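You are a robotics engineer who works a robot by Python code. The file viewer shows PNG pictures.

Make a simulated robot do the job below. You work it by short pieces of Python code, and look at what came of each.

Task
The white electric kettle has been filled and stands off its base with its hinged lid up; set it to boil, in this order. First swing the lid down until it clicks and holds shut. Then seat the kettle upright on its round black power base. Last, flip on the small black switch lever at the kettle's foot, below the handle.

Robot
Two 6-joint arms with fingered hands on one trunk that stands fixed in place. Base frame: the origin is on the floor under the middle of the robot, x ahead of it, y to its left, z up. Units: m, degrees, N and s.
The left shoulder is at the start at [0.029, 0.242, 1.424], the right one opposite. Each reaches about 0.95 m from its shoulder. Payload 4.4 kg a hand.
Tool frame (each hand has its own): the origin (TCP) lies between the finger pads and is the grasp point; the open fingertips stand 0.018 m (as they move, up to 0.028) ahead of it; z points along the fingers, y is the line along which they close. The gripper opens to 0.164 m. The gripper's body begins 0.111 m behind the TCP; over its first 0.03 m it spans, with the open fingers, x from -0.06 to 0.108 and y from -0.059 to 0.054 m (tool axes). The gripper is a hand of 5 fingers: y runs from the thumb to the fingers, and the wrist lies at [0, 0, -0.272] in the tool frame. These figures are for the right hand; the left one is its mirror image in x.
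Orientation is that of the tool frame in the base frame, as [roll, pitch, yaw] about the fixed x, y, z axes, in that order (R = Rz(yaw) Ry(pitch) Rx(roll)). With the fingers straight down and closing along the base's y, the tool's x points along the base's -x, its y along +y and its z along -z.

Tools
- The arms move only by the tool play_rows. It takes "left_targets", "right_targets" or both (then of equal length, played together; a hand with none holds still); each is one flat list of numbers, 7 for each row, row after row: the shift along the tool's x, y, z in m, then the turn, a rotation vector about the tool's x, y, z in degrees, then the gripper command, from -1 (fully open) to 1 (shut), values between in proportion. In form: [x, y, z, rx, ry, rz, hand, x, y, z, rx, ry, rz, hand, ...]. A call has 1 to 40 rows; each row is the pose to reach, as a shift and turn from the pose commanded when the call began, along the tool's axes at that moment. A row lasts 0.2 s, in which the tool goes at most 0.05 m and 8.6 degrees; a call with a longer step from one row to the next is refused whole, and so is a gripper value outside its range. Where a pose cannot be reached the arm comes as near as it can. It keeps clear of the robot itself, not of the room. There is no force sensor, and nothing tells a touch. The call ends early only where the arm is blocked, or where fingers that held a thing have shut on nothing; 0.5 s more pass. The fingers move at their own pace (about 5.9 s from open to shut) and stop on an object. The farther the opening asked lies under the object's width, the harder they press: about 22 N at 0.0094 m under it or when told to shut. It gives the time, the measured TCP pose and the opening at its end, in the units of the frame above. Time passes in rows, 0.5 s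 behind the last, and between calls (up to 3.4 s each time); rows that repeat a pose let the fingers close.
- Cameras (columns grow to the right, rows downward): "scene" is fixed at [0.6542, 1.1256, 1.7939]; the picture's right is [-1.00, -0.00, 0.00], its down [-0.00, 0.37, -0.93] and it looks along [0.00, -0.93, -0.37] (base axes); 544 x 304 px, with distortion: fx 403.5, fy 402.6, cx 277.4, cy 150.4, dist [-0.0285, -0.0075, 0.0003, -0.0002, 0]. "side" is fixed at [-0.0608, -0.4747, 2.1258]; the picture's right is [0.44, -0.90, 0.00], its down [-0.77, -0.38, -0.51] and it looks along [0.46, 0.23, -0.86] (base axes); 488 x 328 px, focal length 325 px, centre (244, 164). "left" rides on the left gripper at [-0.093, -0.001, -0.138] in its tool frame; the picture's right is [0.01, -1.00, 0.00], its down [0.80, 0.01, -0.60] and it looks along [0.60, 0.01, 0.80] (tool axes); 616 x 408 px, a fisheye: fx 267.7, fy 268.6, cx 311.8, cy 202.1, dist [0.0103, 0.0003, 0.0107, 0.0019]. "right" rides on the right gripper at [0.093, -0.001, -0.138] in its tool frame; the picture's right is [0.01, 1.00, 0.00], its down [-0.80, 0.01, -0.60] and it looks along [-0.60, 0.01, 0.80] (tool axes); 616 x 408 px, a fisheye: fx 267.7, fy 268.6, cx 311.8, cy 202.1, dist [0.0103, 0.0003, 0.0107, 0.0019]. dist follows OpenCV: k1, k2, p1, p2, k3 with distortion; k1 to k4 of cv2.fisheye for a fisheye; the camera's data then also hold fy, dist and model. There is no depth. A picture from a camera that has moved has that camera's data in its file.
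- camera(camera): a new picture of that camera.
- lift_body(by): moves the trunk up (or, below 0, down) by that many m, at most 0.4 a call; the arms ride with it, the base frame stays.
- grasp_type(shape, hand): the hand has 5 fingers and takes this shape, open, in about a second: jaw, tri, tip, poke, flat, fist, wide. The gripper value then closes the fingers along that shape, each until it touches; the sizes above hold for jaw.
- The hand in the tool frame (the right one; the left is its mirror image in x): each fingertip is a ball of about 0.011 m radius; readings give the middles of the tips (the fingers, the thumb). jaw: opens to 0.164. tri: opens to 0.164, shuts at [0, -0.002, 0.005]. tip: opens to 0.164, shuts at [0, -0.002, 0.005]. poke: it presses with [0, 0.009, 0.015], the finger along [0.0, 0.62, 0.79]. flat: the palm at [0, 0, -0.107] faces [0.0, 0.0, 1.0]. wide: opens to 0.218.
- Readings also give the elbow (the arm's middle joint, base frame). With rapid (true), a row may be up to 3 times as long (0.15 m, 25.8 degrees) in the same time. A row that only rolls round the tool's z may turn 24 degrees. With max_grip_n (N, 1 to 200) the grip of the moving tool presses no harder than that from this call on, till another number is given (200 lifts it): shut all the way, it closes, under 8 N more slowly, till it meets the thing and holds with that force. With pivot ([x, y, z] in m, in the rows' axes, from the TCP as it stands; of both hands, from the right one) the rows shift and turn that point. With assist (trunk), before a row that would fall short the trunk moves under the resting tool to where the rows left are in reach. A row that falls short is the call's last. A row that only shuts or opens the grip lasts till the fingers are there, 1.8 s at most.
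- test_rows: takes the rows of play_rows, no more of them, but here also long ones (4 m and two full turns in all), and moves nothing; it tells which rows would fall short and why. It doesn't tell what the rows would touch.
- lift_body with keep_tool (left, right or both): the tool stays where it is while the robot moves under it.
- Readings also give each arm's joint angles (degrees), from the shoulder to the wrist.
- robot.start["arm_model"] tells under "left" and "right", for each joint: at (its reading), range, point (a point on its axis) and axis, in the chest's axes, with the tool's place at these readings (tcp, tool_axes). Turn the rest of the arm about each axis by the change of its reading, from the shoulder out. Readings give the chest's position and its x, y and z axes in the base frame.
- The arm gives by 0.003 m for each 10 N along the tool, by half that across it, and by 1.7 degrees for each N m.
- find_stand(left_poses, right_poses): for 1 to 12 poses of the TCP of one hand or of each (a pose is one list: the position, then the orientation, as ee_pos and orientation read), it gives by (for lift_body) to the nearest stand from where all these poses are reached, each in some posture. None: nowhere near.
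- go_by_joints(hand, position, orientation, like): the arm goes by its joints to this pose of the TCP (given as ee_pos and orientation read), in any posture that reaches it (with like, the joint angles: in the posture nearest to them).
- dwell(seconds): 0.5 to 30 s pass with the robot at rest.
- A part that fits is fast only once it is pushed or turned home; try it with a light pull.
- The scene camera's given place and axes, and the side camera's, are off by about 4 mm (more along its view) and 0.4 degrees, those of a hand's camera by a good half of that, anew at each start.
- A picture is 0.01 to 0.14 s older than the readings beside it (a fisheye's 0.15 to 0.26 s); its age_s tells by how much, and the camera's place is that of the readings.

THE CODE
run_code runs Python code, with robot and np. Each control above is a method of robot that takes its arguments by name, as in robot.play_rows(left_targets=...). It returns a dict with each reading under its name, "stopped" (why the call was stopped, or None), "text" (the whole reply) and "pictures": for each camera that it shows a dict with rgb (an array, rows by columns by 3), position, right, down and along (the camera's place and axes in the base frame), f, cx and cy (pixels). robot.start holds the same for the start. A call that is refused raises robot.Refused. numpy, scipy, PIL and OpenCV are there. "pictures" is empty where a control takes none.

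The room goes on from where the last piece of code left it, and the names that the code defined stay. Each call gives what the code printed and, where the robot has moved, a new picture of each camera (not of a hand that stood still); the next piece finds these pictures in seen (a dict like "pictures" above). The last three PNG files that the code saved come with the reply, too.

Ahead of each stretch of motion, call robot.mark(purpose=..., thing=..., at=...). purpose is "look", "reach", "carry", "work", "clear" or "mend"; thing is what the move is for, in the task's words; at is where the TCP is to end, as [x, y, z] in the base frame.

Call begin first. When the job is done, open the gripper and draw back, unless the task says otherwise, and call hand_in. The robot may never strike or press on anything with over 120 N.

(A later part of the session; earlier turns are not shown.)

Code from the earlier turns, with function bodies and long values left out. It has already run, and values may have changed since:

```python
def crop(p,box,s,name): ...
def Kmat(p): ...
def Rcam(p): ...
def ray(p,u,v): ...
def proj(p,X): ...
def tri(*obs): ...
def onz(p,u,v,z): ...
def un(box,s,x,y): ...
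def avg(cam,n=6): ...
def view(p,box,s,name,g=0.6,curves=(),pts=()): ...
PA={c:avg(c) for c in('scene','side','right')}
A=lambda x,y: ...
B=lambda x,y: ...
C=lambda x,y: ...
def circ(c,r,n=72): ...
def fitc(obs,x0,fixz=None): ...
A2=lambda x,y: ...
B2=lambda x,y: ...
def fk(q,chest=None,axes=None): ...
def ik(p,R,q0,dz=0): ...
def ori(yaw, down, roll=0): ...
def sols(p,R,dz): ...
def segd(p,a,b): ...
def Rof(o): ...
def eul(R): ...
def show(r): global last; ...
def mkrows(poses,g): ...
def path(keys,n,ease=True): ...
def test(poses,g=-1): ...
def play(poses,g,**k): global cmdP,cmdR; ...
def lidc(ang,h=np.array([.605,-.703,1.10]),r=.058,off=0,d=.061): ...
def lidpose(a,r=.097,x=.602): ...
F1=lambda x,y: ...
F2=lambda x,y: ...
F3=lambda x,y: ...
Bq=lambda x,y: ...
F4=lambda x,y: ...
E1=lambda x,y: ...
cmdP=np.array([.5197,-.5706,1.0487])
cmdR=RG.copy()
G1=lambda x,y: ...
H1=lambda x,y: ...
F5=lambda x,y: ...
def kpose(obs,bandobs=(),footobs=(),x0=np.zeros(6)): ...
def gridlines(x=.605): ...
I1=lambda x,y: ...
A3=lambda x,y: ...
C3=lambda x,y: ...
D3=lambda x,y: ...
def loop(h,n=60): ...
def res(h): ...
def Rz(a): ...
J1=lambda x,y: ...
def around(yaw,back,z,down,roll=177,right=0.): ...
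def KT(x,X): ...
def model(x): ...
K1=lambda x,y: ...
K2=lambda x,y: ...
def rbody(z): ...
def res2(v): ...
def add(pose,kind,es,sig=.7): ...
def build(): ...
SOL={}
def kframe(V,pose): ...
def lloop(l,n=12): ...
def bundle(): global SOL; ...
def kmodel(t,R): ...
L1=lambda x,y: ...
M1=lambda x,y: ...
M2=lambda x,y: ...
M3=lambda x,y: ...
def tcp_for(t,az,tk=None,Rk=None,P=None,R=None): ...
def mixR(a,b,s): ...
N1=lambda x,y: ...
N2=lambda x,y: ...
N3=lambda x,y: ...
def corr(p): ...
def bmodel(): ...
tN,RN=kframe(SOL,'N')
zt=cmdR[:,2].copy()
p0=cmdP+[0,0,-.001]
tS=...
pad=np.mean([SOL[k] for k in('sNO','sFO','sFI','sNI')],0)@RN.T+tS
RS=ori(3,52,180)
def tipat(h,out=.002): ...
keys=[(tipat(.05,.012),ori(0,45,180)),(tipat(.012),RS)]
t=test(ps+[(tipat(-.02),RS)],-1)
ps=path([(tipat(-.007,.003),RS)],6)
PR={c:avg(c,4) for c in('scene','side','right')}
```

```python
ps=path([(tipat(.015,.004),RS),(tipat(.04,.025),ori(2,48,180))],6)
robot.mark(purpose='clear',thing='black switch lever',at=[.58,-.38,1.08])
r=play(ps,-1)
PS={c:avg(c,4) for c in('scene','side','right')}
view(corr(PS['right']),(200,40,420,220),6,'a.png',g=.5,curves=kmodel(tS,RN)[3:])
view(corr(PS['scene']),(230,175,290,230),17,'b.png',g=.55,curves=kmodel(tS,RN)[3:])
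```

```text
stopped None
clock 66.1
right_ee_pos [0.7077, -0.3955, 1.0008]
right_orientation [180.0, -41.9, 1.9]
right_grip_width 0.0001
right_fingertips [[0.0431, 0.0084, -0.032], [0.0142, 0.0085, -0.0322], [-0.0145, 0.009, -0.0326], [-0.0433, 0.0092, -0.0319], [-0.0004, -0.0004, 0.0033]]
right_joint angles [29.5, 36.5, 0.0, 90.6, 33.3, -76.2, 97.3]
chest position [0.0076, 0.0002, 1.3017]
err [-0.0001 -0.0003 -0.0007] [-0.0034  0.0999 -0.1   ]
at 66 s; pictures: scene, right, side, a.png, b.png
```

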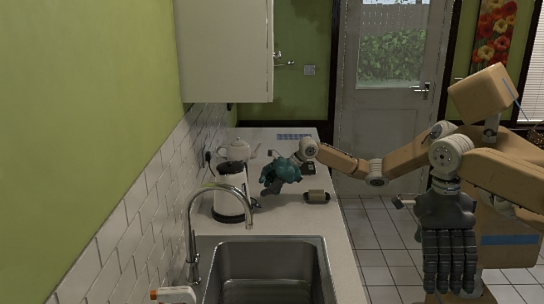

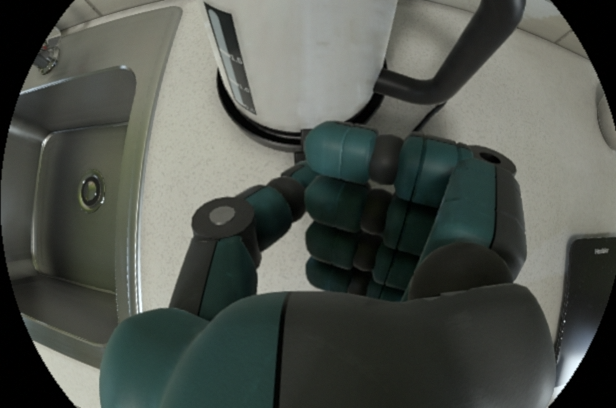

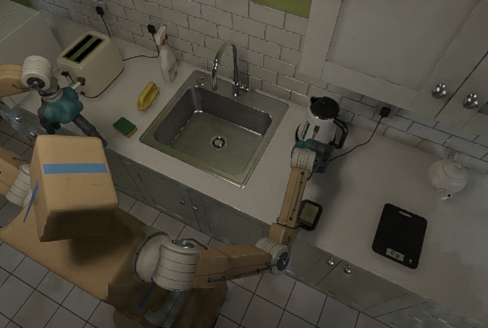

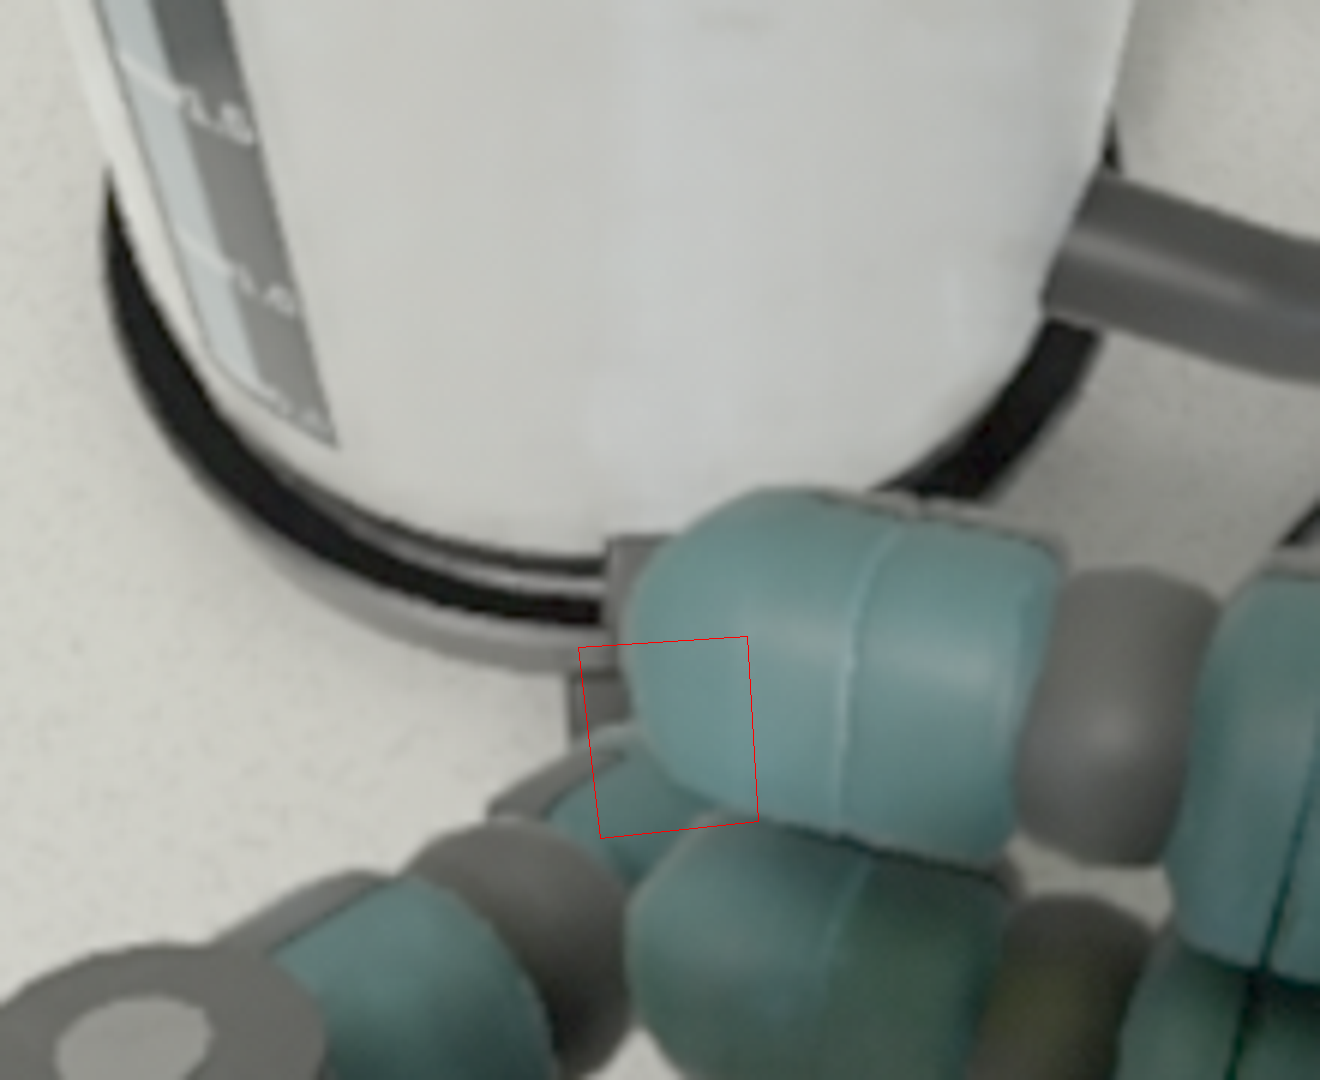

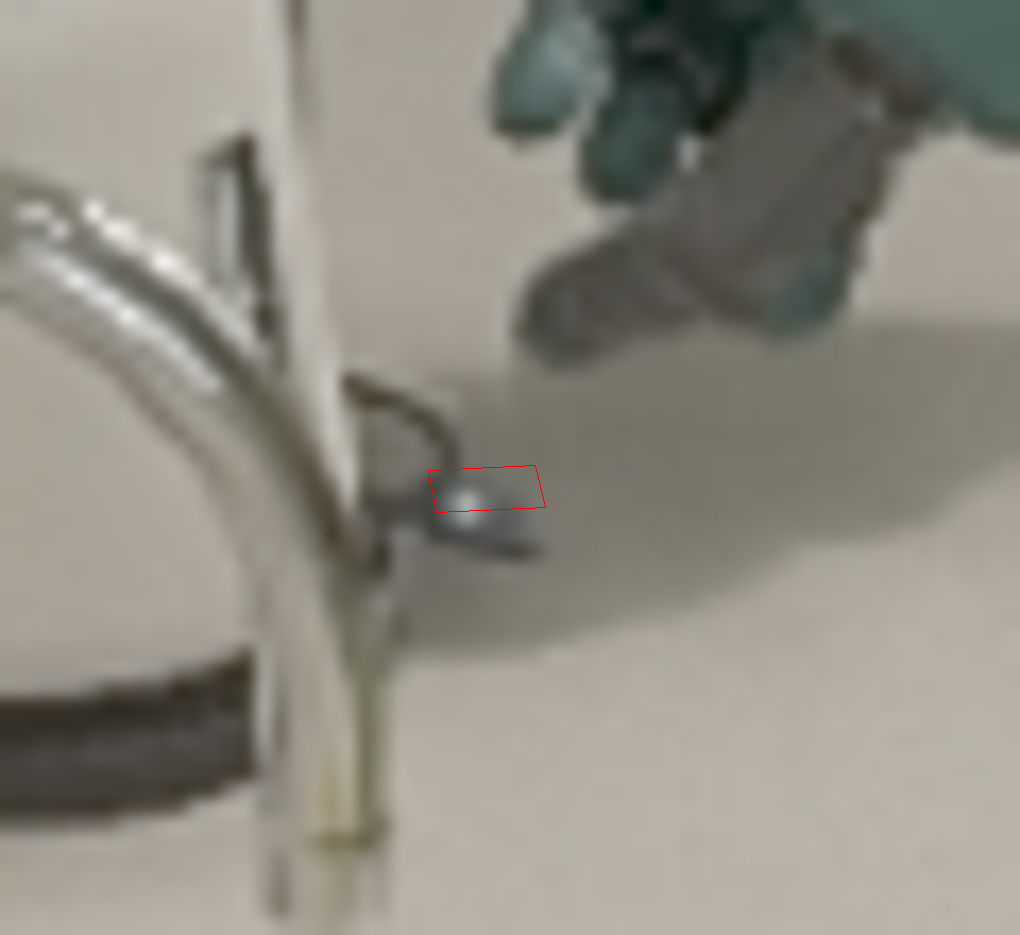

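```python
ps=path([(np.array([.615,-.42,1.085]),ori(-4,30,180))],9); t=test(ps,-1)
if 'every row is in reach' in t:
    robot.mark(purpose='clear',thing='white electric kettle',at=ps[-1][0].tolist())
    robot.grasp_type(shape='jaw',hand='right')
    r=play(ps,-1)
    PT={c:avg(c,4) for c in('scene','side','right')}
    view(corr(PT['right']),(200,0,400,190),6,'a.png',g=.5,curves=kmodel(tS,RN)[3:])
    view(corr(PT['scene']),(200,130,340,235),8,'b.png',g=.55,curves=kmodel(tS,RN)[3:])
    a=np.stack([PA['side']['rgb'].mean(2),PT['side']['rgb'].mean(2),PT['side']['rgb'].mean(2)],2); view(dict(PT['side'],rgb=a),(0,0,488,328),2.5,'c.png')
```

```text
every row is in reach
right fingertips at the last pose, as now bent (base frame): [[0.609, -0.429, 1.137], [0.594, -0.428, 1.112], [0.58, -0.427, 1.088], [0.566, -0.426, 1.063], [0.618, -0.42, 1.083]]
stopped None
clock 69.2
right_ee_pos [0.6169, -0.4188, 1.0842]
right_orientation [-179.7, -60.1, -4.1]
right_grip_width 0.1633
right_fingertips [[0.0424, 0.0929, 0.0057], [0.0137, 0.0931, 0.0054], [-0.0134, 0.0925, 0.0056], [-0.0429, 0.093, 0.0055], [0.0004, -0.0957, 0.0039]]
right_joint angles [8.8, 54.4, 0.0, 120.0, 29.8, -62.2, 124.2]
chest position [0.0071, -0.0007, 1.3027]
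err [ 0.0019  0.0012 -0.0008] [ 0.1423 -0.1103  0.1599]
at 69 s; pictures: scene, right, side, a.png, b.png, c.png
```

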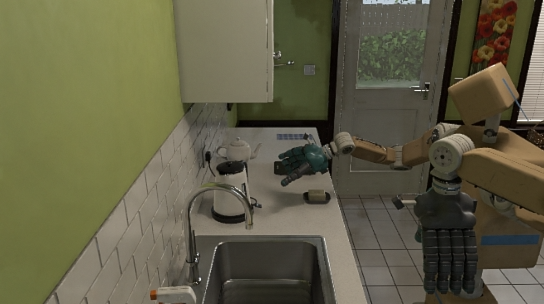

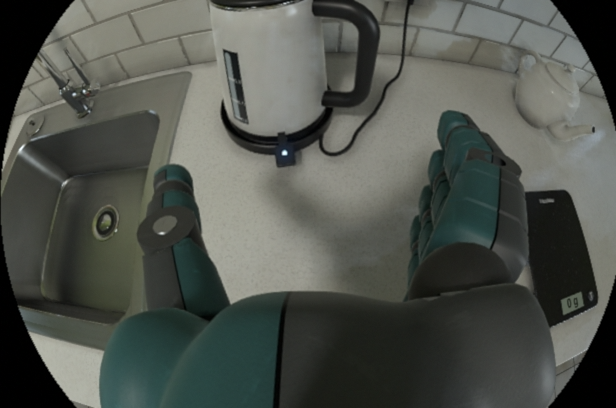

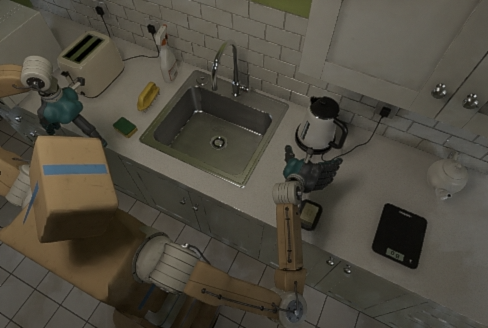

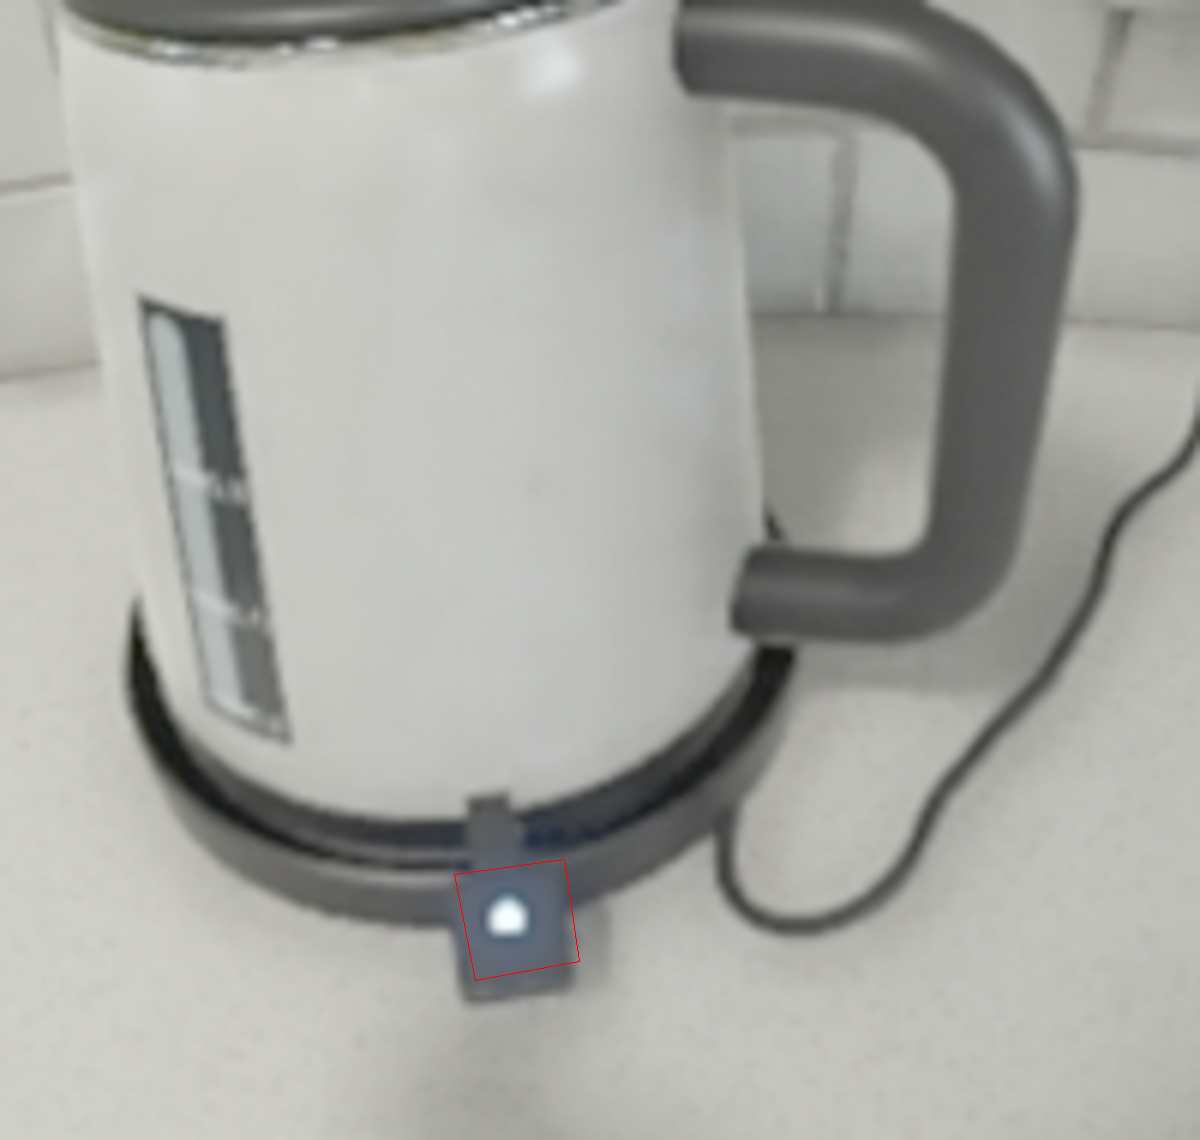

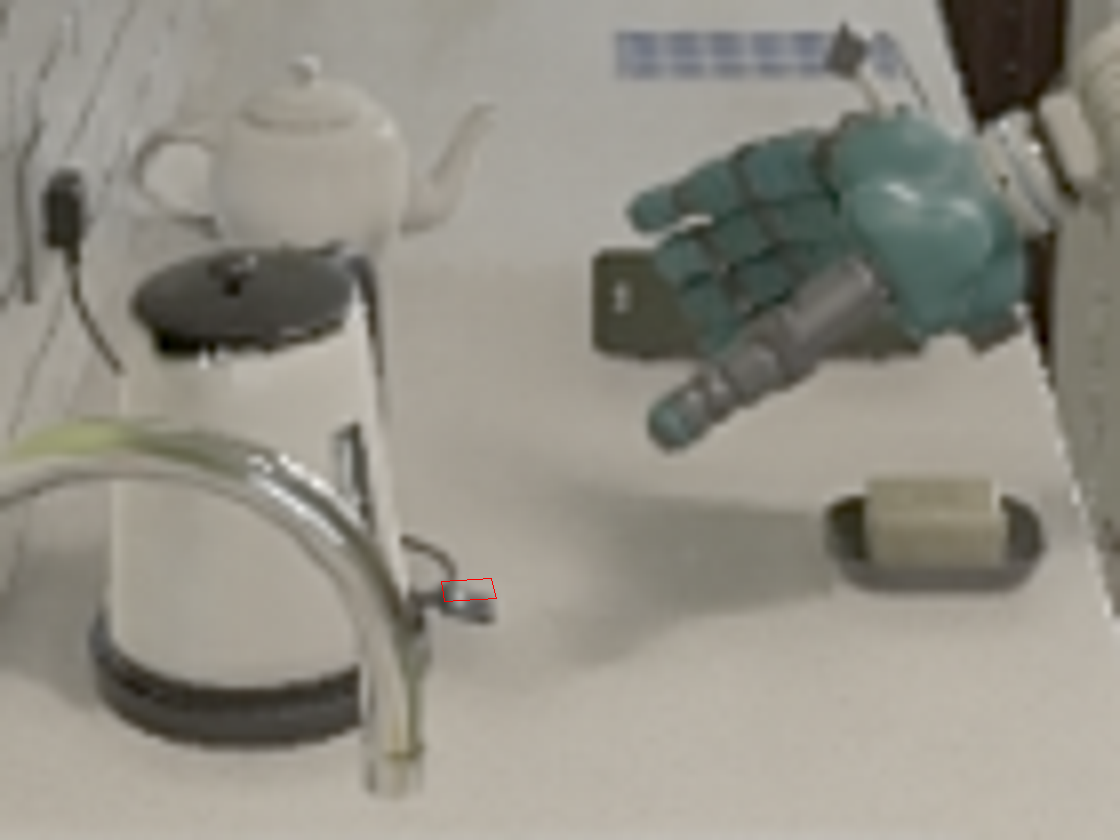

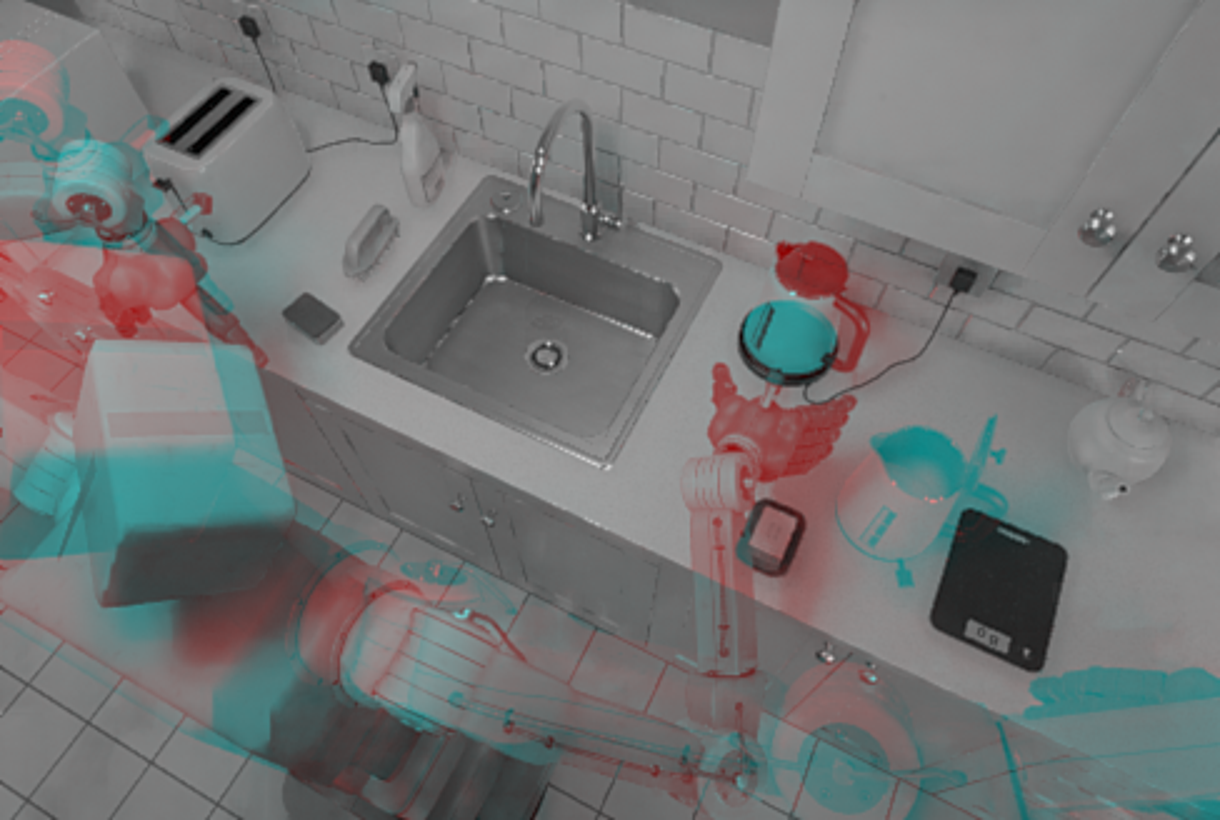

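Request:
hand_in()

```text
Handed in.
```

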